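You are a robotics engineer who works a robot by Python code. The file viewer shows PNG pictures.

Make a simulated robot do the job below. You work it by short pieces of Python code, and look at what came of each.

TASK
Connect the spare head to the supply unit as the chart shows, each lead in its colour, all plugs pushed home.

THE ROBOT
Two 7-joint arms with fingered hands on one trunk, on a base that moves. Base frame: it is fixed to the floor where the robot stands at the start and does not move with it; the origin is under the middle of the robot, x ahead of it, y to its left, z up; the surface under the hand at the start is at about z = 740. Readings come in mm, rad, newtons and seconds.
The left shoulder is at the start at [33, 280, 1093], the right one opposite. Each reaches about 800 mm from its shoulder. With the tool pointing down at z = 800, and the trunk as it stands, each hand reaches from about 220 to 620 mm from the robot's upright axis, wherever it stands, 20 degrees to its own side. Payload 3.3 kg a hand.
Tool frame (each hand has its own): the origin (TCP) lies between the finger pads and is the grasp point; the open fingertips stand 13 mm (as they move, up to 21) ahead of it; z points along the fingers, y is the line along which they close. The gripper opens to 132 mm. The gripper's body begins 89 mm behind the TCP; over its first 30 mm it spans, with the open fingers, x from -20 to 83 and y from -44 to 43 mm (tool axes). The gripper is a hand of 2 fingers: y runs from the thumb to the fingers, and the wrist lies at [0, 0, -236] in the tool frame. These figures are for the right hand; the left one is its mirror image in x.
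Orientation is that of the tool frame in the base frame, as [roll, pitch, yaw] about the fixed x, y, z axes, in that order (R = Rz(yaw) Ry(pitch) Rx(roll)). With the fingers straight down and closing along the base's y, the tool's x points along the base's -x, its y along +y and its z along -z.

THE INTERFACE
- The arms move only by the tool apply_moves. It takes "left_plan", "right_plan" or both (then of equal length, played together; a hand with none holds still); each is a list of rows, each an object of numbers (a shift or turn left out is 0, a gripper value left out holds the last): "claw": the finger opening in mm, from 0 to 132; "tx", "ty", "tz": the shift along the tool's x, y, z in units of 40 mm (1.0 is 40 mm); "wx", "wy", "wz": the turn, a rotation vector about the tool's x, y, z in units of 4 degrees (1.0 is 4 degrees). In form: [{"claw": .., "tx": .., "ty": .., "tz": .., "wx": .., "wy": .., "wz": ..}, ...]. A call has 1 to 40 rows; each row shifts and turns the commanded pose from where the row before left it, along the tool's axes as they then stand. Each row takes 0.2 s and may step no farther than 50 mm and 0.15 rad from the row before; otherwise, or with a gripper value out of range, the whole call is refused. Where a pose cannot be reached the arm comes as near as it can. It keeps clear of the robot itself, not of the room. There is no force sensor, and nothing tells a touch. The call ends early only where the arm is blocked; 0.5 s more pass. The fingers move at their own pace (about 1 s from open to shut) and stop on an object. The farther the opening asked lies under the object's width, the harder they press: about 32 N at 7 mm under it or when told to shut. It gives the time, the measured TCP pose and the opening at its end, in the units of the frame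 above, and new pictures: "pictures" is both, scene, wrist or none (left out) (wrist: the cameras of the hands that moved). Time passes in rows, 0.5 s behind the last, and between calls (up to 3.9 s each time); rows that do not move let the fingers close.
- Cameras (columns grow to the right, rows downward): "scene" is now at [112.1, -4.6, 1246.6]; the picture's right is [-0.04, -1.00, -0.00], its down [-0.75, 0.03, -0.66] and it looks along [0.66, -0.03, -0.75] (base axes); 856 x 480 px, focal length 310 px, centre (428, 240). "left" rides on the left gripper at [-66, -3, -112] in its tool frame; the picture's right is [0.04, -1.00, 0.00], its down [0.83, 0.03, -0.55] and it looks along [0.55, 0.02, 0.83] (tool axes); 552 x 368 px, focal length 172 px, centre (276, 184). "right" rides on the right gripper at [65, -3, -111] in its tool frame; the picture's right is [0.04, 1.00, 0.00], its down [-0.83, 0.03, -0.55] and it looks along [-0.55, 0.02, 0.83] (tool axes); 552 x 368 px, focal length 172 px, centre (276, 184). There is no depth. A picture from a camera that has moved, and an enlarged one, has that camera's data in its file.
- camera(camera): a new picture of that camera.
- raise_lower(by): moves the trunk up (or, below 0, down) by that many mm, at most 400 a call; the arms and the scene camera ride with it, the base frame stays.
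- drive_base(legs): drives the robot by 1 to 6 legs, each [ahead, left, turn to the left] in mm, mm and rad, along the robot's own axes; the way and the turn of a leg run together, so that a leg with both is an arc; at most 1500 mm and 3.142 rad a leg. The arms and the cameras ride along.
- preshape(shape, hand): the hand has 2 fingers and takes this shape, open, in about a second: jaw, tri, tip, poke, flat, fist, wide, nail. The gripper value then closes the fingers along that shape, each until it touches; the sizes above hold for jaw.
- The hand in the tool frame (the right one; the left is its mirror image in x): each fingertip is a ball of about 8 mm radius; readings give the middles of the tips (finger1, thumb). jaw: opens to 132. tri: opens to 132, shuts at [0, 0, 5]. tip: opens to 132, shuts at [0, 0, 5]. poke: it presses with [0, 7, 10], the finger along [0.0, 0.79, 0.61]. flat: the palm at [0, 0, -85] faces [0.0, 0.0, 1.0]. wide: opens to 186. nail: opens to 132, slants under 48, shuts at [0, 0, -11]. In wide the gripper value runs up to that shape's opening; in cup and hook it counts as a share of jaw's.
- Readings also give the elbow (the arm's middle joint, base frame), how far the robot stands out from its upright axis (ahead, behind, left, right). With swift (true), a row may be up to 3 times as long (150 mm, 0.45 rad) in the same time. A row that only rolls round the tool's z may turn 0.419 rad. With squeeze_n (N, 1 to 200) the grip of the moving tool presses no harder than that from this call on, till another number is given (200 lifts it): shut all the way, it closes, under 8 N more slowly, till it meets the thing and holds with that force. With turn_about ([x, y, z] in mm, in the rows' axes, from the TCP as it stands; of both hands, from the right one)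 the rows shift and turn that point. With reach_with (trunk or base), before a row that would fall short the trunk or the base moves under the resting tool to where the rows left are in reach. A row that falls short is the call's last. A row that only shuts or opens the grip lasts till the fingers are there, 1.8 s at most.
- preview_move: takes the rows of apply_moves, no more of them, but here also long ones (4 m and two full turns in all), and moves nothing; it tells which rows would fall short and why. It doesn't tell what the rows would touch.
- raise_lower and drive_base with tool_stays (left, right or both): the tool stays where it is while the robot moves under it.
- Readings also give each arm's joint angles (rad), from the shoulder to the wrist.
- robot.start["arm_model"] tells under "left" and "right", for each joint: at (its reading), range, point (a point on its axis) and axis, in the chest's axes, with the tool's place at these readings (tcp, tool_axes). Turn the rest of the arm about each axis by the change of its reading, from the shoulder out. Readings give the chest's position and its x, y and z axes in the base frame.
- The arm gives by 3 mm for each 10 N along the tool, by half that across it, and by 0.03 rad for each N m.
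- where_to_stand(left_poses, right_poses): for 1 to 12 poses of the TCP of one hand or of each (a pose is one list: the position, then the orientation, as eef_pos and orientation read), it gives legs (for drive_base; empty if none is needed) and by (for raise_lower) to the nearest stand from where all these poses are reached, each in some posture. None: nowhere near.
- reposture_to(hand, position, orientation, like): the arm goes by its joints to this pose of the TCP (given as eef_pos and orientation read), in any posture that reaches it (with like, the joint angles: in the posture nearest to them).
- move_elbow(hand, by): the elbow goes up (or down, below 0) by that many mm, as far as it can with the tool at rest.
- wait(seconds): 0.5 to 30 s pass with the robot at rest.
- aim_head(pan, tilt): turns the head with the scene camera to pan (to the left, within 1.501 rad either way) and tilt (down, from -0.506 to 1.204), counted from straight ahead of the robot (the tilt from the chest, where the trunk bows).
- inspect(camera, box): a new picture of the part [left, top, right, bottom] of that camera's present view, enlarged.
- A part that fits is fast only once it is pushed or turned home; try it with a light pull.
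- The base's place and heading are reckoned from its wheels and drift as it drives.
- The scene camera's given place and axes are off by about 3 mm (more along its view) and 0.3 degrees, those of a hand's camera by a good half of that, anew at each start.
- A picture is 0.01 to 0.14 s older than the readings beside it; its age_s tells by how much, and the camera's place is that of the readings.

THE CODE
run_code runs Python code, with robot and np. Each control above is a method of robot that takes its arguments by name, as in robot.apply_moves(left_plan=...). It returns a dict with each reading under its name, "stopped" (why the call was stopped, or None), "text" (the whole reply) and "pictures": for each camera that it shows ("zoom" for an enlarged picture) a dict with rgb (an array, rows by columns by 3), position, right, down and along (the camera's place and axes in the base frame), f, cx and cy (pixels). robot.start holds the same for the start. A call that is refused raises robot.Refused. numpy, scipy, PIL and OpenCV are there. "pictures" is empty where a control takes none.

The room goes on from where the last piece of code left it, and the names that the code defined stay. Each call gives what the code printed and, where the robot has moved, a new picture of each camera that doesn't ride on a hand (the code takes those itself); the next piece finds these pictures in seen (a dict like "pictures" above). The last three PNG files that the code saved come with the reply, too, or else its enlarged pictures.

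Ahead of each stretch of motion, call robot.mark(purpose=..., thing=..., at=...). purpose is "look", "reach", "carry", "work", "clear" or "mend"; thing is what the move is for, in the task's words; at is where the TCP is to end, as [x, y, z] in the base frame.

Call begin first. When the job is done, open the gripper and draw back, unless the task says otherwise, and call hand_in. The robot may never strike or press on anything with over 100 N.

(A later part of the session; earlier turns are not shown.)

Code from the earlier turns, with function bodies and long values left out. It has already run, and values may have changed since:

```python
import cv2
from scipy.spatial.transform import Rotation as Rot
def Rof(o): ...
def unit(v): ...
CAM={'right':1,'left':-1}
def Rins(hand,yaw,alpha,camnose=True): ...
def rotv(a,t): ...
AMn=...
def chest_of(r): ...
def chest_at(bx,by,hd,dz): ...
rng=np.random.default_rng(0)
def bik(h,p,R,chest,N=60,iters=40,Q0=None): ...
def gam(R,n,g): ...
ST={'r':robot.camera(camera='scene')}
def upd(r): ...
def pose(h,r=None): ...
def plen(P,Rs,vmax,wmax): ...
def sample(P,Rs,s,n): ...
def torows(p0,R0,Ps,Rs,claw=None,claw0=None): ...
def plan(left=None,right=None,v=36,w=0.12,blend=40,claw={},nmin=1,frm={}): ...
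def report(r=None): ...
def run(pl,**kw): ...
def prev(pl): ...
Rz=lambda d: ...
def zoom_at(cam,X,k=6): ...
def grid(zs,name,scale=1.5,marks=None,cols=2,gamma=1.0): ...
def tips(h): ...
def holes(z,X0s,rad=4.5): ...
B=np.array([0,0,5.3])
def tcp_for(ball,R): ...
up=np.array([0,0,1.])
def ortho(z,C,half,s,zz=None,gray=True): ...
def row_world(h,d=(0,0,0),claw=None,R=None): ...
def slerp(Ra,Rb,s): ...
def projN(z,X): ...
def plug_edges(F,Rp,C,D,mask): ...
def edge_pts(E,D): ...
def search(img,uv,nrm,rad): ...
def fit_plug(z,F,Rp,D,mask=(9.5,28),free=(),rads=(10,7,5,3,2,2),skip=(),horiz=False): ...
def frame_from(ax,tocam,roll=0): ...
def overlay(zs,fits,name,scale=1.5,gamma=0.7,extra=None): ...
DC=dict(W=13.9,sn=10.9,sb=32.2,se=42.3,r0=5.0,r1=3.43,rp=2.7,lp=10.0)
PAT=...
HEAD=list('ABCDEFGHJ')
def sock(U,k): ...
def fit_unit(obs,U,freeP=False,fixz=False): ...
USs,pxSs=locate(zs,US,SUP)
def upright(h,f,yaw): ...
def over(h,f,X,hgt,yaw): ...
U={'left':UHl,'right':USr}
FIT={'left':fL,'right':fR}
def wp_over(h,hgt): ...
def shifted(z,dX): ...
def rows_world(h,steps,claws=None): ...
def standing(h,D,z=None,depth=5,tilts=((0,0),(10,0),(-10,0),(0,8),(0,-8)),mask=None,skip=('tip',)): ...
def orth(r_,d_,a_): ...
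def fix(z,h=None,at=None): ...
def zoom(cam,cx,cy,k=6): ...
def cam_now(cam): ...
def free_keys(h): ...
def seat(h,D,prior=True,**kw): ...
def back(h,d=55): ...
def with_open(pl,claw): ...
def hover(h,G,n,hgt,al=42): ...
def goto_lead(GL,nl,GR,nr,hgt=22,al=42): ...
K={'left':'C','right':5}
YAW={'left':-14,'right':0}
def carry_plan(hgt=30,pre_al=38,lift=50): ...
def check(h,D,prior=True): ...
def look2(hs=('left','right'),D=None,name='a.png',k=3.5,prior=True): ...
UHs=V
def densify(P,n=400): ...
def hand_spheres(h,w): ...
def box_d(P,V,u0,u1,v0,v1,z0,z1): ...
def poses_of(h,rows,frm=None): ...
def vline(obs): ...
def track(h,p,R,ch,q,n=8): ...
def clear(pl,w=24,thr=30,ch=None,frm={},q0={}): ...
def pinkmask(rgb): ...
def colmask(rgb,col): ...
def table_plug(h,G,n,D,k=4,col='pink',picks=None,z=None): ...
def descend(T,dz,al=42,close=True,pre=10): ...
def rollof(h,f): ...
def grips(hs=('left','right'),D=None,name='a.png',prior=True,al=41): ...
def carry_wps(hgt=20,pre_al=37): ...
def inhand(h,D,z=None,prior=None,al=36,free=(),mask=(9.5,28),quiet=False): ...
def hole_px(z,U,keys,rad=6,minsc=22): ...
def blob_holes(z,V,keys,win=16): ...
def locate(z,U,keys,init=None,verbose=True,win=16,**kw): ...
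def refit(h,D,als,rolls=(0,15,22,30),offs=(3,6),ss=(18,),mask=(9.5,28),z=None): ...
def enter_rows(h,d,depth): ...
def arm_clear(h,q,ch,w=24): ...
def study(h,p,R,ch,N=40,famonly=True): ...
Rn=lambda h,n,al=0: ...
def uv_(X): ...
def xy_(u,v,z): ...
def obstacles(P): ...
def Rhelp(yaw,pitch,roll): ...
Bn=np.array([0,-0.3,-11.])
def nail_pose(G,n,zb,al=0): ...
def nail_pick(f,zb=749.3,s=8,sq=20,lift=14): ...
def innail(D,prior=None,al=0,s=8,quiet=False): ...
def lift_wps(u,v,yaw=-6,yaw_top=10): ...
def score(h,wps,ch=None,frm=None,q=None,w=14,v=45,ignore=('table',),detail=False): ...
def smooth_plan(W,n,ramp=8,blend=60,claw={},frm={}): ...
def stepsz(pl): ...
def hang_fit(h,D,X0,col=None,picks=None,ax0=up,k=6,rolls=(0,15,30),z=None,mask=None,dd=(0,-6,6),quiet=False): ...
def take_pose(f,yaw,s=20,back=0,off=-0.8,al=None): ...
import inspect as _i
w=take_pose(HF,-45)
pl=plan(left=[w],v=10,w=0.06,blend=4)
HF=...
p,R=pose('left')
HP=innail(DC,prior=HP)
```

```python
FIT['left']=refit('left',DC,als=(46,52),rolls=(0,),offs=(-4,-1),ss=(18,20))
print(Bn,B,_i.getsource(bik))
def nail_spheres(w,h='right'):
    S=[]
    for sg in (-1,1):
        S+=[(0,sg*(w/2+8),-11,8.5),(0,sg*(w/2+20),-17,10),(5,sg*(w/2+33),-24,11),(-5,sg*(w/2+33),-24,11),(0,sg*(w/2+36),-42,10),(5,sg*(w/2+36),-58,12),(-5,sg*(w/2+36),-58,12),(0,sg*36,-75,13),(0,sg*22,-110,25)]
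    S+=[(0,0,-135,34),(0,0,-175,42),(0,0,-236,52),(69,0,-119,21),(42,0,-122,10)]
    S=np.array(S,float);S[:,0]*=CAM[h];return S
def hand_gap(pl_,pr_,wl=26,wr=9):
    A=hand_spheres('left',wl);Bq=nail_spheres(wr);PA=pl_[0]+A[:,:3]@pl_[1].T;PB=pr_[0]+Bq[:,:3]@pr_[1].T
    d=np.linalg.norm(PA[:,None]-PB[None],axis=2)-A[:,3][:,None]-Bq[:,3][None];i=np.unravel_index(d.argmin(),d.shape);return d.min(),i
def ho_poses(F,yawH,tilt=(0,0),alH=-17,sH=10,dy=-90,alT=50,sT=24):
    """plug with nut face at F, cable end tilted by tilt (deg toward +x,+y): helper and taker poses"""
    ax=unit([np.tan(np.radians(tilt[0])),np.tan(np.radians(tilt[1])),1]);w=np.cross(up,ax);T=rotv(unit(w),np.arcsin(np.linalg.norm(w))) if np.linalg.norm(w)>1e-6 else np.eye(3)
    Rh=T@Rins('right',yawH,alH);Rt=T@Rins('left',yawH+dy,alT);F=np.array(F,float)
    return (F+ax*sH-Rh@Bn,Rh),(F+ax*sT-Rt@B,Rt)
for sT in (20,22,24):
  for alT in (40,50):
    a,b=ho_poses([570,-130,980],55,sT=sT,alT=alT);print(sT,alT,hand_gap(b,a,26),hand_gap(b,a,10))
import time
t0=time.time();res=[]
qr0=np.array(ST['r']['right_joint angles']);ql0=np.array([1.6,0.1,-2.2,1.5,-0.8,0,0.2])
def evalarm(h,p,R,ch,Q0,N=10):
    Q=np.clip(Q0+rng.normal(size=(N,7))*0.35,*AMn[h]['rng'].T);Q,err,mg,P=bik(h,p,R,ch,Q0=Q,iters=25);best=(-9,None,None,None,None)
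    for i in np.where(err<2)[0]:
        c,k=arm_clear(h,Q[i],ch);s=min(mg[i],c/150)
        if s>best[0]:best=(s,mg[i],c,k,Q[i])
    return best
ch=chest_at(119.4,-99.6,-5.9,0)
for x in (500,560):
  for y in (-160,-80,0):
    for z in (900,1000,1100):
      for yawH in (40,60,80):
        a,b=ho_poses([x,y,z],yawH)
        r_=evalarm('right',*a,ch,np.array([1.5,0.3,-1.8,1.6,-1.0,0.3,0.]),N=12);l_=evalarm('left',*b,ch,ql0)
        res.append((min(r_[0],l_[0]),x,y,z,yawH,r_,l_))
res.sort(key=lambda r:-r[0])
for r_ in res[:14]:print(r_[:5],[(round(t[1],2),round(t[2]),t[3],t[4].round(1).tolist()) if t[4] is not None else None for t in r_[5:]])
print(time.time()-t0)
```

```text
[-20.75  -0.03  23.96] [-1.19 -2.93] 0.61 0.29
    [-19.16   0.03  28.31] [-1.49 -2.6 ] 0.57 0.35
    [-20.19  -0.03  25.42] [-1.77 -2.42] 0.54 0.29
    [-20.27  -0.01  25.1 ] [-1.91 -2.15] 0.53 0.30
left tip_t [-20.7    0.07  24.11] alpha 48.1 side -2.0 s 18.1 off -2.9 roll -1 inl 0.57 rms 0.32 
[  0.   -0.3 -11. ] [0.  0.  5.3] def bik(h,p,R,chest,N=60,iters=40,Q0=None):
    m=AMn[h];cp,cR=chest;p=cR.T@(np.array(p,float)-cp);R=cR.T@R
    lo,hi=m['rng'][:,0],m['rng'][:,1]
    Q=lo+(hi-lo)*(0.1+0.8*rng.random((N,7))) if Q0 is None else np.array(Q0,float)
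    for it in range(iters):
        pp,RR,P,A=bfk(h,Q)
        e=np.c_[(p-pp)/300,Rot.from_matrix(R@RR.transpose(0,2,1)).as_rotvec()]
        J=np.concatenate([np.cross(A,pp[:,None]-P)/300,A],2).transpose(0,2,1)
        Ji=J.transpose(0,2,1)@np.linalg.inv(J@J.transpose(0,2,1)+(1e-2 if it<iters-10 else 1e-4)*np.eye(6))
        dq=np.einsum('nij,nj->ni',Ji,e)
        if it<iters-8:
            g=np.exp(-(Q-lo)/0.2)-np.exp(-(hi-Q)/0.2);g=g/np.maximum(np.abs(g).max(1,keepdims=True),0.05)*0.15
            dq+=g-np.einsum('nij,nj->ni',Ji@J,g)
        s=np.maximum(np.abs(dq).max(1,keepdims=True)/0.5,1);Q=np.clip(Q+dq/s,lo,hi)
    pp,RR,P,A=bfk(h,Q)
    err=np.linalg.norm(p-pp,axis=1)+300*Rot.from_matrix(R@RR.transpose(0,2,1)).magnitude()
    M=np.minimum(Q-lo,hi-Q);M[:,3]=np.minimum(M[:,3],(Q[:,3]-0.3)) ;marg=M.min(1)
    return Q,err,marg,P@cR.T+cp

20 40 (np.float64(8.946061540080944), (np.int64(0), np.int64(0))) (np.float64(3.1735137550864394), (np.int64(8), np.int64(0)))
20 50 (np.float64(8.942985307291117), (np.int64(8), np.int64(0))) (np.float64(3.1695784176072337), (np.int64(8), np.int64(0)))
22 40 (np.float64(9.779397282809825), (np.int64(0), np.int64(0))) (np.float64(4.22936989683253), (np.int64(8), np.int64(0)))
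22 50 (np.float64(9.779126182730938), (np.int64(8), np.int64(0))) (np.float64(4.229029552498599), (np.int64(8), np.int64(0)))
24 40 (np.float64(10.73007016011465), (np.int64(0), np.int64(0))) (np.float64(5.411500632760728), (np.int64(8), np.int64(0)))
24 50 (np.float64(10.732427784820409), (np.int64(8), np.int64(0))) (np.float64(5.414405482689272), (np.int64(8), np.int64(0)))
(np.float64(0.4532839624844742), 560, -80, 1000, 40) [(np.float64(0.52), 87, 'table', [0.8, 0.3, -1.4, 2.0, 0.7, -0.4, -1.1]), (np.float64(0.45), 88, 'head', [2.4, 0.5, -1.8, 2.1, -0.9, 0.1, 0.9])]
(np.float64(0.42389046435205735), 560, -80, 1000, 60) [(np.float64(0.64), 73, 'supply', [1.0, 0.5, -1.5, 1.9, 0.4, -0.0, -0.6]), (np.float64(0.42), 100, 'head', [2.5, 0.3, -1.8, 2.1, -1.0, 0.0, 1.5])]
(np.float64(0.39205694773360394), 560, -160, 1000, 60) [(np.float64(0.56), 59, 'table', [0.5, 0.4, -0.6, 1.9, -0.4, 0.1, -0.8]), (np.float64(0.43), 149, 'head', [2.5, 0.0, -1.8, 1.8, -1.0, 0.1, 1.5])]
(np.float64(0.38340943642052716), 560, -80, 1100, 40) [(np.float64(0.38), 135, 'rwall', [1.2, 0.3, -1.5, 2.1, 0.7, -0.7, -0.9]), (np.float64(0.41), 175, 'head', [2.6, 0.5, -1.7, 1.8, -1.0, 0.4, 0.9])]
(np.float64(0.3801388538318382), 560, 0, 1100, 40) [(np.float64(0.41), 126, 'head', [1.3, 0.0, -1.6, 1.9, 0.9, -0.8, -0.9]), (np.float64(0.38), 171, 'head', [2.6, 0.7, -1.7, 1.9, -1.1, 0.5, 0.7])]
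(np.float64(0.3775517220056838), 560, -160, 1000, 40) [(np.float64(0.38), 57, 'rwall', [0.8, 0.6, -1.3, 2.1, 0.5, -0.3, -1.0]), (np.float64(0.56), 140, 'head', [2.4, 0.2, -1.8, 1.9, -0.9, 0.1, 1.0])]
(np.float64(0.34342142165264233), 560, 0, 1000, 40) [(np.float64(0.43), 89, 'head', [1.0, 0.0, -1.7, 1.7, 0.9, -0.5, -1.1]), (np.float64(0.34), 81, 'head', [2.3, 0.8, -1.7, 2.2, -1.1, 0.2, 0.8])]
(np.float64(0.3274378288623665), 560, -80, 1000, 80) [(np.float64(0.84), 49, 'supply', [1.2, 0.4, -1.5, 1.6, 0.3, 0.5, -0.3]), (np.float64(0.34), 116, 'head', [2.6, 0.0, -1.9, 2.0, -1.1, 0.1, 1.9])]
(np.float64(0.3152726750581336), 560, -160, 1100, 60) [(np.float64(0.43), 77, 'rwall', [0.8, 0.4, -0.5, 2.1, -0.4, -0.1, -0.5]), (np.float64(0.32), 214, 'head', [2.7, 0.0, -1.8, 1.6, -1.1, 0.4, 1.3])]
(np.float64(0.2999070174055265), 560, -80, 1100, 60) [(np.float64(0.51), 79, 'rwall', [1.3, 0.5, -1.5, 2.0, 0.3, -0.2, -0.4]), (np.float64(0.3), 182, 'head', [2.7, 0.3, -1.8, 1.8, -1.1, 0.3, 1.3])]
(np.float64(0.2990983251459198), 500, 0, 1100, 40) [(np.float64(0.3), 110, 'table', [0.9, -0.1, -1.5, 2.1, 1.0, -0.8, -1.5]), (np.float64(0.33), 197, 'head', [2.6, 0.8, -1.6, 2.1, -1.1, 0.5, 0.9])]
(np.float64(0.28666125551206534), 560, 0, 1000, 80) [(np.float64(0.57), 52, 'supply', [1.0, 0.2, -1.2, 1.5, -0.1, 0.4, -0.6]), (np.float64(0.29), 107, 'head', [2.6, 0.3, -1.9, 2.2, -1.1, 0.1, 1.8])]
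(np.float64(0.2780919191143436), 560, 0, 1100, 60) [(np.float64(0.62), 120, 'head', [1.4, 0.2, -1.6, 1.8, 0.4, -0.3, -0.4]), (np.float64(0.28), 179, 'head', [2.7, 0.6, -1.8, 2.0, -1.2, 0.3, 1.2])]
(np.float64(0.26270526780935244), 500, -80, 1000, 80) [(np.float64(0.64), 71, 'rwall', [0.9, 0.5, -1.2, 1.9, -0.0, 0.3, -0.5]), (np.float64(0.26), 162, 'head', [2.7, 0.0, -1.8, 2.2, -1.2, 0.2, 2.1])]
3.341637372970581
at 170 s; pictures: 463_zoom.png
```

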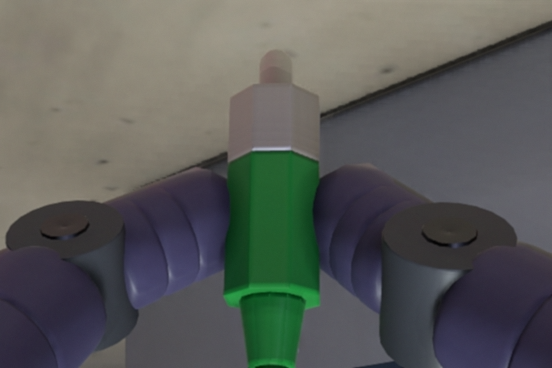

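```python
print(AMn['left']['rng'].round(2).tolist(),AMn['right']['rng'].round(2).tolist())
ch=chest_of(ST['r']);res=[]
def tl(yaw,t): return (np.degrees(np.arctan(np.tan(np.radians(t))*np.cos(np.radians(yaw)))),np.degrees(np.arctan(np.tan(np.radians(t))*np.sin(np.radians(yaw)))))
for x in (560,620):
  for y in (-160,-90):
    for z in (1050,1130,1210):
      for yawH in (40,60):
       for t in (0,20,35):
        a,b=ho_poses([x,y,z],yawH,tilt=tl(yawH,t))
        r_=evalarm('right',*a,ch,np.array([1.2,0.3,-1.6,1.7,0,0.1,-0.5]),N=12);l_=evalarm('left',*b,ch,ql0)
        res.append((min(r_[0],l_[0]),x,y,z,yawH,t,r_,l_))
res.sort(key=lambda r:-r[0])
for r_ in res[:16]:print(r_[:6],[(round(float(t[1]),2),round(t[2]),t[3],t[4].round(1).tolist()) if t[4] is not None else None for t in r_[6:]])
K['left']='B'
for yaw in (0,-10,-20,-35):
    w=over('left',FIT['left'],sock(U['left'],'B'),0,yaw);print(yaw,evalarm('left',*w,ch,ql0))
```

```text
[[-1.15, 2.97], [-0.4, 2.57], [-2.57, 2.57], [0.03, 2.51], [-1.47, 1.47], [-2.01, 2.01], [-3.0, 3.0]] [[-1.15, 2.97], [-0.4, 2.57], [-2.57, 2.57], [0.03, 2.51], [-1.47, 1.47], [-2.01, 2.01], [-3.0, 3.0]]
(np.float64(0.7441157890677472), 620, -160, 1050, 40, 20) [(0.75, 115, 'rwall', [0.5, 0.3, -1.1, 1.4, 0.1, 0.0, -1.0]), (0.74, 138, 'head', [1.4, 0.3, -1.6, 1.4, -0.7, -0.0, 0.4])]
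(np.float64(0.7305150965598464), 620, -90, 1130, 60, 35) [(0.76, 115, 'rwall', [1.1, 0.4, -1.4, 1.5, -0.3, -0.1, -0.5]), (0.73, 157, 'head', [1.5, 0.7, -1.6, 1.8, -0.6, -0.1, 0.8])]
(np.float64(0.7296612146571777), 620, -90, 1130, 40, 35) [(0.73, 125, 'rwall', [1.1, 0.3, -1.6, 1.7, 0.0, -0.6, -0.4]), (0.85, 158, 'head', [1.6, 0.6, -1.7, 1.4, -0.6, 0.4, 0.5])]
(np.float64(0.7256920485592441), 620, -90, 1210, 40, 20) [(0.73, 115, 'rwall', [1.0, 0.4, -1.5, 1.8, 0.3, -0.5, -0.6]), (0.73, 237, 'wall', [1.9, 0.6, -1.8, 1.6, -0.7, 0.3, 0.6])]
(np.float64(0.7107960598652909), 620, -90, 1130, 40, 20) [(0.71, 130, 'rwall', [0.9, 0.3, -1.5, 1.6, 0.4, -0.3, -0.7]), (0.77, 177, 'head', [1.7, 0.6, -1.7, 1.6, -0.7, 0.1, 0.5])]
(np.float64(0.7016661068915051), 620, -90, 1210, 40, 35) [(0.7, 122, 'rwall', [1.2, 0.3, -1.3, 1.8, -0.3, -0.7, -0.2]), (0.81, 228, 'plugD', [1.8, 0.6, -1.7, 1.5, -0.7, 0.5, 0.6])]
(np.float64(0.6991626959368336), 620, -90, 1210, 60, 35) [(0.79, 106, 'rwall', [1.2, 0.4, -1.3, 1.6, -0.4, -0.1, -0.3]), (0.7, 236, 'head', [1.7, 0.7, -1.6, 1.8, -0.7, 0.0, 1.0])]
(np.float64(0.6965619062393387), 620, -160, 1050, 60, 20) [(0.8, 104, 'rwall', [0.8, 0.4, -1.3, 1.2, -0.0, 0.5, -0.8]), (0.73, 137, 'head', [1.4, 0.3, -1.6, 1.6, -0.7, -0.5, 0.7])]
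(np.float64(0.6827426467280711), 560, -90, 1050, 40, 20) [(0.7, 133, 'rwall', [0.6, 0.3, -1.5, 1.5, 0.5, -0.2, -0.9]), (0.68, 106, 'head', [1.4, 0.7, -1.6, 1.8, -0.7, -0.2, 0.4])]
(np.float64(0.6651980138639342), 620, -90, 1130, 60, 20) [(0.77, 115, 'rwall', [1.0, 0.4, -1.5, 1.4, 0.1, 0.2, -0.6]), (0.67, 177, 'head', [1.7, 0.6, -1.7, 1.8, -0.8, -0.3, 0.9])]
(np.float64(0.6570229655756952), 620, -90, 1210, 60, 20) [(0.82, 99, 'rwall', [1.0, 0.4, -1.3, 1.6, -0.1, 0.0, -0.5]), (0.66, 256, 'head', [2.0, 0.5, -1.8, 1.9, -0.8, -0.1, 1.1])]
(np.float64(0.6415921894202006), 560, -160, 1050, 40, 0) [(0.69, 114, 'supply', [0.4, 0.3, -1.3, 1.2, 0.6, 0.5, -0.9]), (0.64, 170, 'head', [1.5, 0.2, -1.8, 1.8, -0.8, -0.6, 0.6])]
(np.float64(0.6407179795947286), 620, -90, 1050, 60, 20) [(0.64, 109, 'supply', [0.8, 0.2, -1.5, 1.1, 0.2, 0.4, -0.6]), (0.75, 99, 'head', [1.4, 0.6, -1.7, 1.8, -0.7, -0.4, 0.7])]
(np.float64(0.62925274799888), 620, -160, 1130, 40, 0) [(0.75, 119, 'rwall', [0.6, 0.3, -1.3, 1.4, 0.5, 0.3, -0.8]), (0.63, 224, 'head', [1.8, 0.2, -1.8, 1.6, -0.8, -0.2, 0.6])]
(np.float64(0.6246857284475084), 620, -160, 1050, 40, 35) [(0.83, 94, 'rwall', [0.7, 0.4, -1.2, 1.6, -0.0, -0.3, -0.7]), (0.75, 120, 'head', [1.4, 0.4, -1.7, 1.2, -0.5, 0.3, 0.4])]
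(np.float64(0.621241426886735), 620, -90, 1210, 40, 0) [(0.65, 146, 'rwall', [0.8, 0.3, -1.4, 1.5, 0.6, -0.0, -0.8]), (0.62, 252, 'wall', [2.0, 0.4, -1.8, 1.8, -0.8, -0.0, 0.7])]
0 (np.float64(0.266823317498317), np.float64(0.8039262022490303), np.float64(40.02349762474755), 'plugD', array([ 1.29,  0.72, -1.63,  1.42, -0.66, -0.61,  0.55]))
-10 (np.float64(0.3197811073191097), np.float64(0.8990412846158096), np.float64(47.96716609786645), 'plugD', array([ 1.3 ,  0.78, -1.65,  1.42, -0.57, -0.45,  0.34]))
-20 (np.float64(0.3563582862518744), np.float64(0.9197271695990483), np.float64(53.45374293778116), 'head', array([ 1.29,  0.82, -1.65,  1.36, -0.52, -0.26,  0.15]))
-35 (np.float64(0.3553178456057308), np.float64(0.8956319355148692), np.float64(53.29767684085962), 'head', array([ 1.31,  0.81, -1.67,  1.2 , -0.52,  0.06, -0.11]))
at 170 s; pictures: none, as the robot has not moved
```

```python
K['left']='B';YAW['left']=-15
HOF=np.array([620,-110,1130.])
ha,hb=ho_poses(HOF,55,tilt=tl(55,20))
wl=wp_over('left',14)
pl=plan(left=[(np.array([545,40,990.]),Rins('left',-32,49)),(wl[0]+[-55,5,35],wl[1]),wl],right=[ha],v=32,w=0.10,blend=70)
r=prev(pl);clear(pl,thr=80)
PL=poses_of('left',pl['left_plan']);PR=poses_of('right',pl['right_plan'])
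for (p,R),(q,S) in list(zip(PL,PR))[::2]:
    e1=p+R@(FIT['left']['Ft']+FIT['left']['axt']*42.6);e2=q+S@(HP['Ft']+HP['axt']*42.6)
    print(e1.round(),e2.round(),(S@HP['axt']).round(2),round(np.linalg.norm(e1-e2)))
```

```text
{'left_plan': 18, 'right_plan': 18} every row is in reach
left fingertips at the last pose, as now bent (base frame): [[746.0, 147.0, 1031.0], [750.0, 170.0, 1032.0]]
right fingertips at the last pose, as now bent (base frame): [[612.0, -101.0, 1139.0], [631.0, -116.0, 1140.0]]
left margin 0.39 {'table': (71.9, 0, 8), 'supply': (69.8, 2, 0), 'head': (22.6, 10, 0), 'plugD': (42.8, 17, 9)} end q [1.5, 0.78, -1.95, 1.44, -0.46, -0.31, 0.41] elb [ 414.  342. 1350.]
right margin 0.32 {'rwall': (57.7, 11, 23)} end q [1.05, 0.42, -1.69, 1.48, 0.32, 0.03, -0.44] elb [ 342. -496. 1237.]
[510. -92. 845.] [ 520. -149. 1398.] [-0.2   0.96 -0.21] 556
[519. -60. 885.] [ 532. -141. 1375.] [-0.17  0.98 -0.05] 496
[528. -25. 931.] [ 546. -132. 1348.] [-0.12  0.98  0.14] 431
[539.  12. 976.] [ 560. -125. 1321.] [-0.07  0.94  0.32] 371
[ 563.   49. 1014.] [ 573. -118. 1293.] [-0.02  0.87  0.49] 325
[ 601.   86. 1041.] [ 587. -112. 1264.] [0.04 0.76 0.65] 298
[ 642.  121. 1064.] [ 600. -107. 1234.] [0.09 0.63 0.77] 288
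[ 691.  151. 1075.] [ 614. -103. 1204.] [0.15 0.47 0.87] 294
[ 736.  159. 1062.] [ 625.  -99. 1176.] [0.19 0.32 0.93] 303
at 170 s; pictures: scene
```

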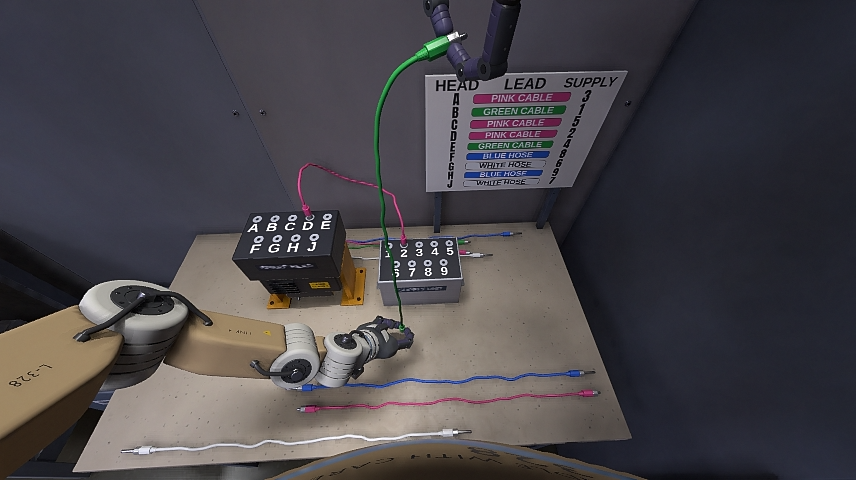

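```python
pl=plan(left=[(np.array([545,45,1015.]),Rins('left',-32,49)),(wl[0]+[-55,5,38],wl[1]),wl],right=[ha],v=32,w=0.10,blend=70)
robot.mark(purpose='carry',thing='green lead plug to head socket B',at=wl[0].tolist())
r=run(pl)
HP=innail(DC,prior=HP)
d=look2(('left',))['left']
```

```text
left [745.9, 160.7, 1033.3] [3.086, -0.728, -0.224] w 10.3 q [1.5, 0.8, -1.96, 1.46, -0.46, -0.31, 0.42] elb [411.6, 345.4, 1351.1]
right [627.9, -98.4, 1137.7] [3.138, 1.519, -2.18] w 8.5 q [1.08, 0.43, -1.73, 1.5, 0.35, 0.02, -0.43] elb [340.9, -500.8, 1240.8]
t 174.7 base [119.4, -99.6, -0.103] chest [128.0, -98.1, 1377.3] stopped None
["left joints allow a turn about the tool's z of: [3.665, -5.236]", "right joints allow a turn about the tool's z of: [4.363, -2.967]"]
helper F_t [  9.3    0.06 -13.  ] alpha -16.0 side -0.2 s 9.5 off 0.6 roll 1 inl 0.69 [[0.0, 12.3, -11.9], [0.2, -12.8, -11.9]]
left tip_t [-19.84  -0.12  26.27] alpha 50.2 side -2.5 s 19.1 off -1.8 roll -2 inl 0.71 rms 0.36 
holes ['A', 'C', 'E', 'F', 'G', 'H', 'B'] o [748.69 200.77 988.98] th -6.17 rms 0.103
left tip minus hole [ 3.85 -1.71 11.54] tilt deg [-1.91  0.43]
at 175 s; pictures: scene, a.png
```

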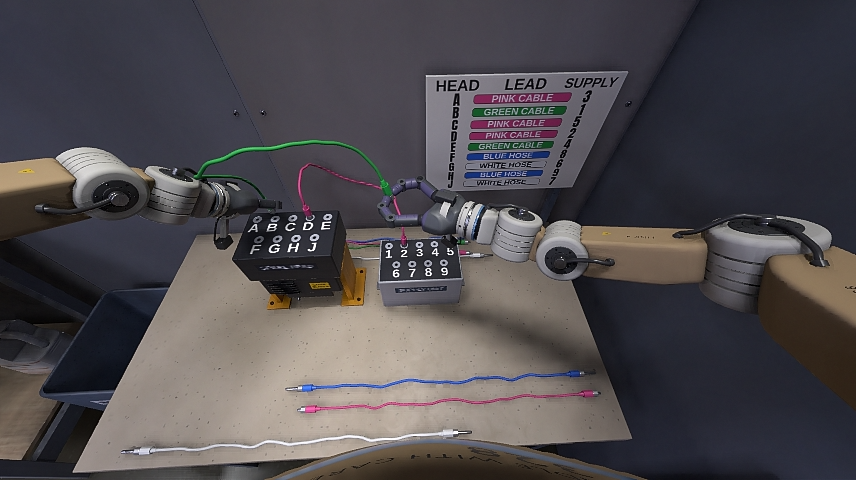

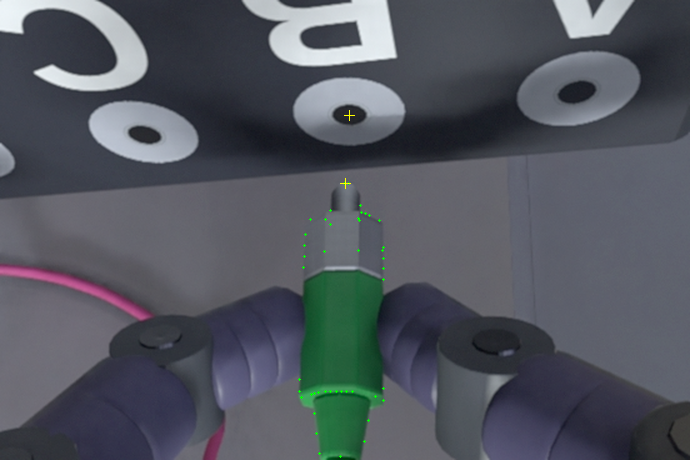

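```python
z=zoom('scene',290,185,3.2);z2=cam_now('right');z3=cam_now('left')
overlay([z],[None],'a.png',scale=1.3);overlay([z2,z3],[None,None],'b.png',scale=1.2)
```

```text
at 175 s; pictures: a.png, b.png
```

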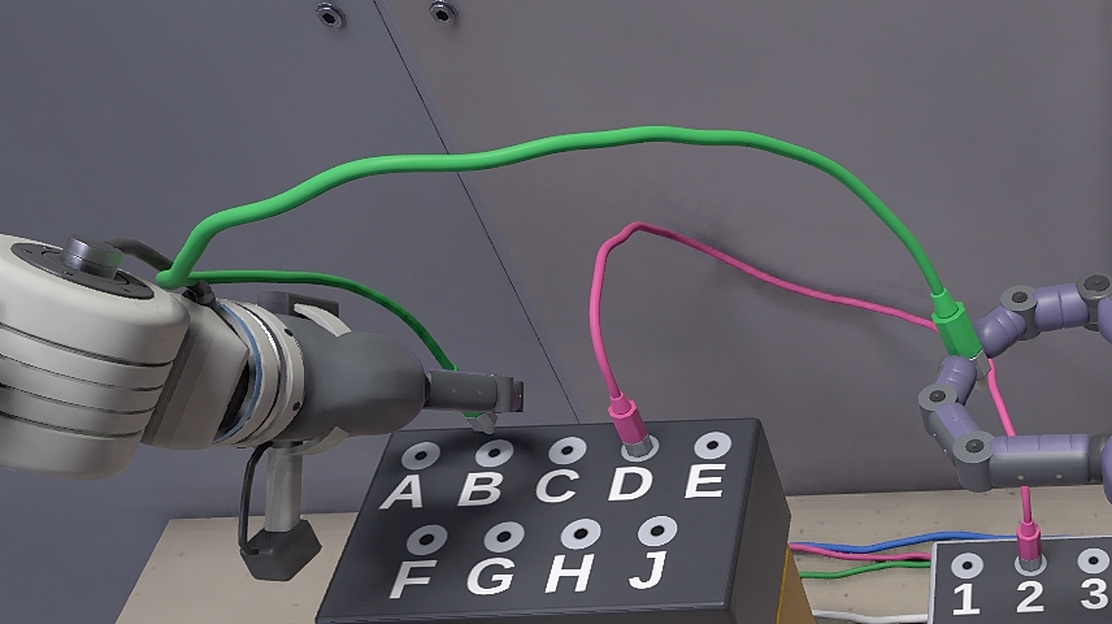

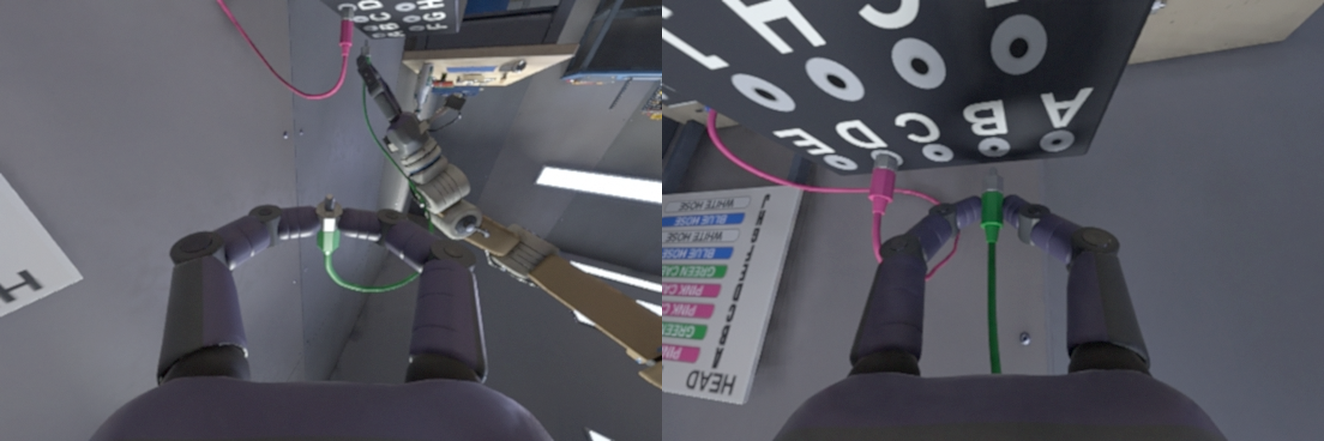

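```python
def rod_fk(om,p0,R0,ds):
    dR=Rot.from_rotvec(om).as_matrix();N=len(om)-1;Rs=np.empty((N+1,3,3));P=np.empty((N+1,3));R=R0;p=np.array(p0,float)
    for i in range(N+1):
        P[i]=p;R=R@dR[i];Rs[i]=R
        if i<N:p=p+R[:,2]*ds
    return P,Rs
def rod(om,E0,E1,Lg=108,L=586,gj=0.8,iters=60,wall=-172,spheres=None,mu=0.6):
    """E0: (relief end, frame with z along the cable) of plug 1; E1 the same for plug 2 (z out of the plug)"""
    N=len(om)-1;ds=L/N;p0,R0=E0;p1,R1=E1;R1=R1@np.diag([-1,1,-1.]);k=np.tile([1,1,gj],(N+1,1))/ds;k[0]*=2;k[-1]*=2;k=k.ravel();w=ds/Lg**3
    th=USs['th'];vv=np.array([-np.cos(th),-np.sin(th),0]);tri_=np.tril(np.ones((N+1,N+1)),-1)
    for it in range(iters):
        P,Rs=rod_fk(om,p0,R0,ds);Rh=Rs@Rot.from_rotvec(-om/2).as_matrix();A=Rh.transpose(0,2,1)
        JP=(np.cross(A[None],(P[:,None]-P[None])[:,:,None,:])*tri_[:,:,None,None]).reshape(N+1,-1,3)
        g=k*om.ravel()+w*JP[:,:,2].sum(0);Hs=np.diag(k*(1+mu))
        cons=[(wall-(P-USs['o'])@vv,np.tile(vv,(N+1,1))),(743-P[:,2],np.tile(up,(N+1,1)))]
        for c,rr in (spheres or []):
            d=P-c;n=np.linalg.norm(d,axis=1);cons.append((rr-n,d/n[:,None]))
        for pen,nn in cons:
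            for i in np.where(pen>0)[0]:
                j=JP[i]@nn[i];g=g-2e-5*pen[i]*j;Hs=Hs+2e-5*np.outer(j,j)
        J=np.vstack([JP[-1].T/100,A.reshape(-1,3).T]);e=np.r_[(p1-P[-1])/100,Rot.from_matrix(R1@Rs[-1].T).as_rotvec()]
        M=np.block([[Hs,J.T],[J,-1e-3*np.eye(6)]]);s=np.linalg.solve(M,np.r_[-g,e]);d=s[:-6];d/=max(1,np.abs(d).max()/0.08);om=om+d.reshape(-1,3)
        if np.abs(d).max()<2e-5:break
    return om,P,s[-6:]
def ends(h,f,w=None):
    p,R=w or pose(h);ax=R@f['axt'];y=unit(R[:,1]-ax*(R[:,1]@ax));return p+R@f['Ft']+ax*f['D']['se'],np.column_stack([np.cross(y,ax),y,ax])
def rz(E,a): return E[0],E[1]@rotv([0,0,1.],np.radians(a))
def rod_path(om,Es,n=6,**kw):
    for (a0,a1),(b0,b1) in zip(Es[:-1],Es[1:]):
        for t in np.linspace(0,1,n+1)[1:]:
            mix=lambda a,b:(a[0]*(1-t)+b[0]*t,a[1]@Rot.from_rotvec(t*Rot.from_matrix(a[1].T@b[1]).as_rotvec()).as_matrix())
            om,P,lam=rod(om,mix(a0,b0),mix(a1,b1),iters=25,**kw)
    return rod(om,*Es[-1],iters=250,**kw)
def hang_init(E0,E1,N=20,**kw):
    """hanging state: no twist. Gives the state and the roll to add to plug 2's frame"""
    om=np.zeros((N+1,3));P,Rs=rod_fk(om,*E0,586/N);t=E0[1][:,2];t1=-E1[1][:,2];wv=np.cross(t,t1);T=rotv(unit(wv),np.arctan2(np.linalg.norm(wv),t@t1))
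    Rend=T@E0[1]@np.diag([-1,1,-1.]);D=E1[1].T@Rend;a=np.degrees(np.arctan2(D[1,0],D[0,0]))
    om[-4:]=E0[1].T@Rot.from_matrix(T).as_rotvec()/4
    return rod(om,E0,rz(E1,a),iters=200,**kw)[0],a
def rdesc(P):
    Q=np.array([uv_(x) for x in P]);return ' '.join('(%d,%d,%d)'%tuple(q) for q in Q[::2])
W0l=(np.array([509.1,-96.7,815.7]),Rof([-3.129,-0.708,-0.793]));W0r=(np.array([530.2,-179.2,1402.2]),Rof([-2.58,0.001,-1.187]))
E0,E1=ends('left',FIT['left'],W0l),ends('right',HP,W0r);print(E0[0],E1[0])
PL=poses_of('left',pl['left_plan'],W0l);PR=poses_of('right',pl['right_plan'],W0r)
zs=cam_now('scene');zr=cam_now('right');ex=[]
t0=time.time()
for Lg in (95,110,130):
    om,aa=hang_init(E0,E1,Lg=Lg)
    Es=[(E0,rz(E1,aa))]+[(ends('left',FIT['left'],a),rz(ends('right',HP,b),aa)) for a,b in zip(PL,PR)]
    om,P,lam=rod_path(om,Es,n=1,Lg=Lg);print(Lg,'twist %.0f'%np.degrees(om[:,2].sum()),rdesc(P));ex+=list(P)
print(time.time()-t0)
overlay([zs,zr],[None,None],'a.png',extra=[ex,ex],scale=1.3)
```

```text
[508.39 -99.26 835.07] [ 517.58 -150.16 1403.2 ]
95 twist -50 (-247,0,1054) (-236,40,1088) (-215,86,1060) (-187,113,1016) (-143,137,988) (-92,162,998) (-60,175,1045) (-49,173,1102) (-41,155,1157) (-16,119,1194) (21,92,1168)
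110 twist -43 (-247,0,1054) (-242,-28,1102) (-222,-82,1108) (-185,-122,1088) (-132,-136,1070) (-77,-119,1075) (-41,-85,1105) (-25,-45,1146) (-16,-2,1184) (-2,50,1202) (19,90,1170)
130 twist -66 (-247,0,1054) (-253,18,1109) (-261,60,1150) (-259,109,1181) (-237,153,1212) (-195,180,1242) (-141,179,1264) (-88,156,1271) (-41,124,1258) (-4,96,1222) (19,90,1170)
2.2842726707458496
at 175 s; pictures: a.png
```

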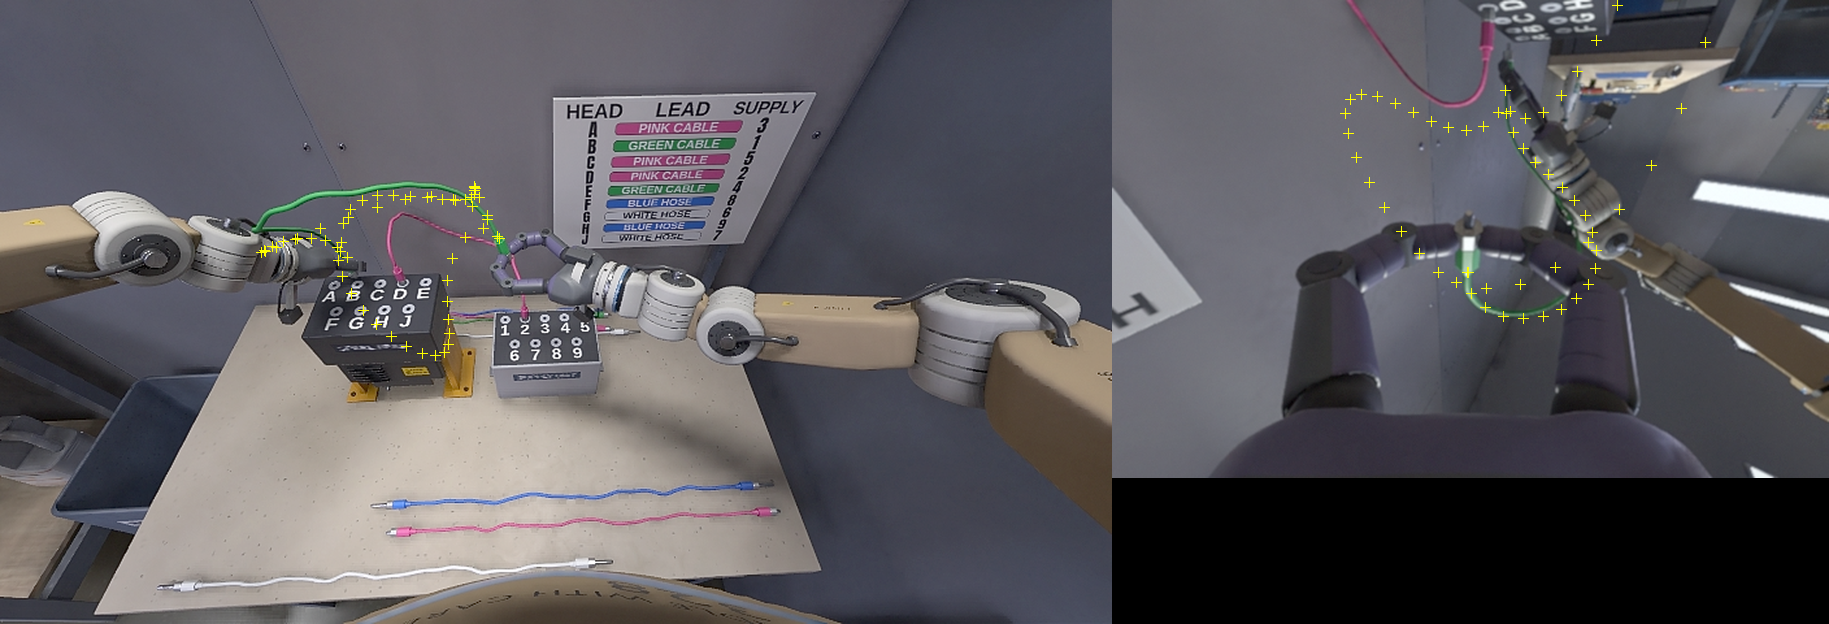

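```python
zl=cam_now('left')
def dts(col,zz): return [cv2.distanceTransform((~colmask(z['rgb'],col)).astype(np.uint8),cv2.DIST_L2,5) for z in zz]
def rerr(P,zz,DT):
    e=[]
    for z,D_ in zip(zz,DT):
        uv=projN(z,P);dep=(P-z['position'])@z['along'];ok=(dep>30)&(uv[:,0]>1)&(uv[:,0]<D_.shape[1]-1)&(uv[:,1]>1)&(uv[:,1]<D_.shape[0]-1)
        if ok.any():e+=list(np.minimum(D_[uv[ok,1].astype(int),uv[ok,0].astype(int)]*dep[ok]/z['f'],40))
    return np.mean(e)
def Esock(k,a=0):
    X=sock(UHs if k in HEAD else USs,k)+up*42.6;return rz((X,np.eye(3)),a)
def arch_init(k0,k1,N=20,lean=-1):
    a,b=Esock(k0),Esock(k1);d=unit((b[0]-a[0])*[1,1,0]);om=np.tile(np.cross(up,d)*np.pi/(N+1),(N+1,1))
    Rend=Rot.from_rotvec(np.cross(up,d)*np.pi).as_matrix()@np.diag([-1,1,-1.]);a0=np.degrees(np.arctan2(Rend[1,0],Rend[0,0]))
    om[0]+=np.array([0,-0.3*lean,0]);return om,a0
zz=[zs,zr,zl];DT=dts('pink',zz);res=[];t0=time.time()
for Lg in (110,125,140,160):
    for tw in (-90,-45,0,45,90):
        om,a0=arch_init('D',2);om,P,lam=rod(om,Esock('D'),Esock(2,a0+tw),Lg=Lg,iters=300,mu=0.3);res.append((rerr(P,zz,DT),Lg,tw,P))
res.sort(key=lambda r:r[0])
for r_ in res[:6]:print(round(r_[0],1),r_[1:3],rdesc(r_[3]))
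Pp=res[0][3]
DT=dts('green',zz);res=[]
def hsph(h,w=None):
    p,R=w or pose(h);S=hand_spheres(h,10)[-5:-2];return [(p+R@s[:3],s[3]+3) for s in S]
for Lg in (110,125,140,160,180):
    om,aa=hang_init(E0,E1,Lg=Lg)
    Es=[(E0,rz(E1,aa))]+[(ends('left',FIT['left'],a),rz(ends('right',HP,b),aa)) for a,b in zip(PL,PR)]
    om,P,lam=rod_path(om,Es,n=1,Lg=Lg,mu=0.3,spheres=hsph('left'));res.append((rerr(P,zz,DT),Lg,P,om,aa));print(Lg,round(res[-1][0],1),rdesc(P))
res.sort(key=lambda r:r[0]);ex=list(Pp)+list(res[0][2]);print(time.time()-t0)
overlay([zs,zr],[None,None],'a.png',extra=[ex,ex],scale=1.3)
```

```text
2.6 (110, 0) (-171,0,1033) (-174,-35,1075) (-176,-92,1065) (-169,-134,1026) (-147,-162,980) (-104,-173,943) (-48,-165,931) (0,-134,944) (28,-87,962) (39,-30,958) (40,0,911)
4.1 (110, 45) (-171,0,1033) (-178,-34,1076) (-186,-90,1067) (-183,-134,1029) (-162,-162,982) (-119,-173,945) (-64,-162,933) (-16,-131,944) (15,-85,962) (34,-30,958) (40,0,911)
5.0 (110, -45) (-171,0,1033) (-169,-36,1075) (-163,-92,1063) (-152,-133,1023) (-128,-160,978) (-85,-173,941) (-29,-166,929) (18,-136,943) (42,-87,963) (45,-30,958) (40,0,911)
6.1 (110, 90) (-171,0,1033) (-181,-33,1076) (-194,-89,1069) (-194,-133,1031) (-174,-162,985) (-131,-172,947) (-76,-158,934) (-29,-126,944) (4,-82,961) (29,-29,957) (40,0,911)
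9.4 (110, -90) (-171,0,1033) (-163,-35,1074) (-148,-89,1061) (-133,-130,1022) (-108,-158,977) (-64,-172,941) (-8,-167,930) (38,-136,944) (57,-85,964) (50,-28,959) (40,0,911)
17.9 (140, -45) (-171,0,1033) (-167,6,1090) (-146,26,1141) (-107,52,1175) (-53,74,1185) (0,82,1167) (41,74,1126) (60,53,1075) (58,28,1022) (47,8,968) (40,0,911)
110 26.7 (-247,0,1054) (-246,33,1100) (-239,91,1102) (-222,144,1084) (-189,191,1074) (-143,221,1090) (-100,223,1129) (-69,200,1172) (-43,160,1206) (-11,112,1211) (19,90,1170)
125 20.8 (-247,0,1054) (-245,22,1108) (-239,70,1139) (-229,126,1154) (-207,178,1169) (-168,212,1194) (-119,215,1225) (-73,187,1247) (-35,143,1248) (-3,102,1221) (19,90,1170)
140 20.4 (-247,0,1054) (-254,4,1112) (-263,11,1170) (-260,21,1227) (-236,32,1279) (-190,43,1314) (-134,53,1323) (-79,63,1307) (-33,72,1272) (-1,81,1224) (19,90,1170)
160 20.0 (-247,0,1054) (-252,3,1113) (-258,7,1171) (-253,13,1229) (-229,21,1281) (-184,31,1317) (-128,44,1327) (-73,56,1310) (-30,69,1273) (0,80,1224) (19,90,1170)
180 20.3 (-247,0,1054) (-251,3,1113) (-256,7,1171) (-250,12,1229) (-226,20,1281) (-182,31,1317) (-126,43,1328) (-72,56,1311) (-29,69,1274) (0,80,1224) (19,90,1170)
3.664669990539551
at 175 s; pictures: a.png
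```

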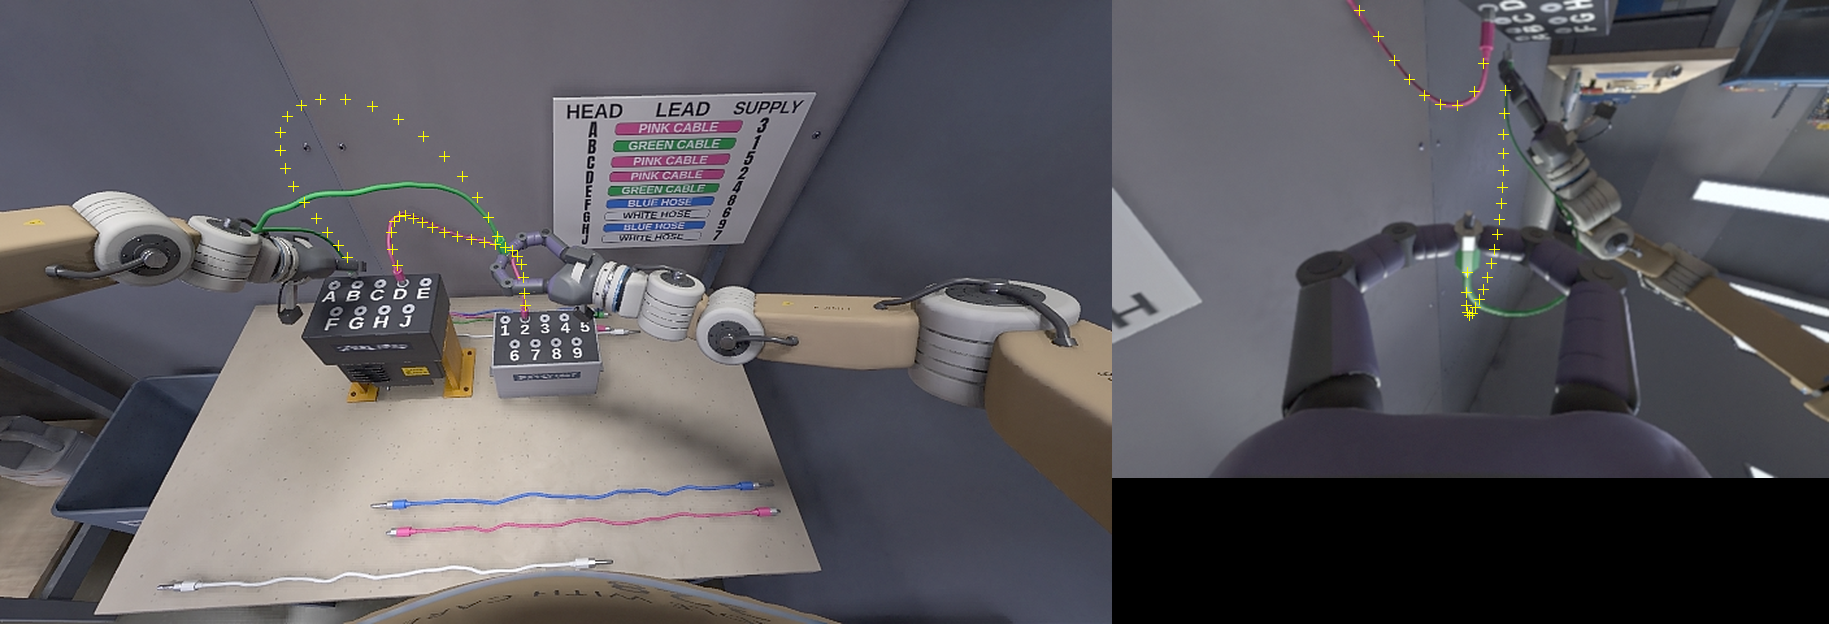

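```python
om0,aa=[(r_[3],r_[4]) for r_ in res if r_[1]==110][0]
def hop(uvz,yawH,t=20,b=0,alH=None,sH=None,**kw):
    a=np.radians(yawH);tv=np.tan(np.radians(t))*np.array([np.cos(a),np.sin(a)])+np.tan(np.radians(b))*np.array([np.sin(a),-np.cos(a)])
    return ho_poses(xy_(*uvz),yawH,tilt=np.degrees(np.arctan(tv)),alH=HP['al'] if alH is None else alH,sH=HP['s'] if sH is None else sH,**kw)
def EE(wl_,wr_): return ends('left',FIT['left'],wl_),rz(ends('right',HP,wr_),aa)
t0=time.time()
for yl in (-15,-40):
  wl_=over('left',FIT['left'],sock(U['left'],'B'),0,yl)
  for uvz in ((20,20,1130),(90,20,1130),(60,0,1220)):
    for yawH in (55,25):
      for b in (0,25,45):
        ha_,hb_=hop(uvz,yawH,20,b)
        om,P,lam=rod_path(om0,[EE(pose('left'),pose('right')),EE(wl_,ha_)],n=3,Lg=110,mu=0.2)
        Q=np.array([uv_(x) for x in P]);print(yl,uvz,yawH,b,'mid',Q[6].round(),Q[10].round(),Q[14].round())
print(time.time()-t0)
```

```text
-15 (20, 20, 1130) 55 0 mid [-208.  140. 1084.] [-112.  191. 1102.] [ -51.  140. 1183.]
-15 (20, 20, 1130) 55 25 mid [-190.  129. 1112.] [ -93.  167. 1150.] [ -32.  106. 1223.]
-15 (20, 20, 1130) 55 45 mid [-179.  106. 1145.] [ -83.  128. 1200.] [ -14.   57. 1258.]
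-15 (20, 20, 1130) 25 0 mid [-209.  138. 1097.] [-111.  183. 1121.] [ -48.  127. 1198.]
-15 (20, 20, 1130) 25 25 mid [-173.  118. 1115.] [ -71.  157. 1145.] [   4.  110. 1217.]
-15 (20, 20, 1130) 25 45 mid [-119.   76. 1065.] [  -6.   82. 1039.] [  93.   33. 1067.]
-15 (90, 20, 1130) 55 0 mid [-178.  127. 1085.] [ -76.  171. 1095.] [  -5.  127. 1173.]
-15 (90, 20, 1130) 55 25 mid [-170.  116. 1112.] [ -67.  146. 1145.] [   2.   88. 1216.]
-15 (90, 20, 1130) 55 45 mid [-175. -122. 1081.] [ -74. -172. 1066.] [  29. -149. 1109.]
-15 (90, 20, 1130) 25 0 mid [-180.  126. 1097.] [ -76.  162. 1115.] [  -5.  112. 1190.]
-15 (90, 20, 1130) 25 25 mid [-162.  103. 1126.] [ -58.  132. 1163.] [  23.   83. 1230.]
-15 (90, 20, 1130) 25 45 mid [-142.  -93. 1062.] [ -33. -121. 1033.] [  70. -127. 1081.]
-15 (60, 0, 1220) 55 0 mid [-178.  119. 1122.] [ -87.  157. 1175.] [ -35.  107. 1265.]
-15 (60, 0, 1220) 55 25 mid [-185. -122. 1103.] [ -84. -169. 1124.] [  -8. -147. 1208.]
-15 (60, 0, 1220) 55 45 mid [-176. -119. 1095.] [ -73. -169. 1105.] [  13. -157. 1181.]
-15 (60, 0, 1220) 25 0 mid [-186.  115. 1137.] [ -96.  144. 1199.] [ -40.   87. 1283.]
-15 (60, 0, 1220) 25 25 mid [-164. -110. 1106.] [ -62. -158. 1128.] [  19. -147. 1208.]
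-15 (60, 0, 1220) 25 45 mid [-143.  -94. 1088.] [ -33. -130. 1089.] [  57. -139. 1160.]
-40 (20, 20, 1130) 55 0 mid [-217.  142. 1085.] [-121.  191. 1102.] [ -58.  138. 1180.]
-40 (20, 20, 1130) 55 25 mid [-200.  132. 1113.] [-103.  168. 1152.] [ -41.  103. 1223.]
-40 (20, 20, 1130) 55 45 mid [-198. -129. 1060.] [ -97. -172. 1032.] [  -6. -147. 1093.]
-40 (20, 20, 1130) 25 0 mid [-218.  140. 1097.] [-119.  183. 1120.] [ -55.  124. 1195.]
-40 (20, 20, 1130) 25 25 mid [-183.  122. 1119.] [ -81.  159. 1152.] [  -7.  107. 1222.]
-40 (20, 20, 1130) 25 45 mid [-125.   85. 1077.] [ -12.  105. 1065.] [  92.   67. 1096.]
-40 (90, 20, 1130) 55 0 mid [-185.  130. 1085.] [ -82.  171. 1095.] [ -10.  124. 1171.]
-40 (90, 20, 1130) 55 25 mid [-177.  120. 1112.] [ -73.  146. 1144.] [  -4.   84. 1213.]
-40 (90, 20, 1130) 55 45 mid [-163. -111. 1063.] [ -58. -147. 1035.] [  41. -136. 1091.]
-40 (90, 20, 1130) 25 0 mid [-187.  129. 1096.] [ -81.  161. 1113.] [ -10.  108. 1186.]
-40 (90, 20, 1130) 25 25 mid [-168.  106. 1129.] [ -64.  130. 1166.] [  16.   77. 1231.]
-40 (90, 20, 1130) 25 45 mid [-148. -104. 1084.] [ -45. -154. 1073.] [  63. -142. 1110.]
-40 (60, 0, 1220) 55 0 mid [-186.  122. 1123.] [ -94.  157. 1176.] [ -40.  104. 1264.]
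-40 (60, 0, 1220) 55 25 mid [-180. -120. 1102.] [ -79. -168. 1123.] [  -4. -149. 1207.]
-40 (60, 0, 1220) 55 45 mid [-167. -114. 1090.] [ -63. -160. 1096.] [  21. -154. 1174.]
-40 (60, 0, 1220) 25 0 mid [-192.  117. 1138.] [-101.  143. 1199.] [ -44.   84. 1281.]
-40 (60, 0, 1220) 25 25 mid [-160. -107. 1105.] [ -58. -156. 1126.] [  23. -148. 1207.]
-40 (60, 0, 1220) 25 45 mid [-153. -104. 1102.] [ -51. -157. 1116.] [  45. -153. 1179.]
6.207236051559448
at 175 s; pictures: none, as the robot has not moved
```

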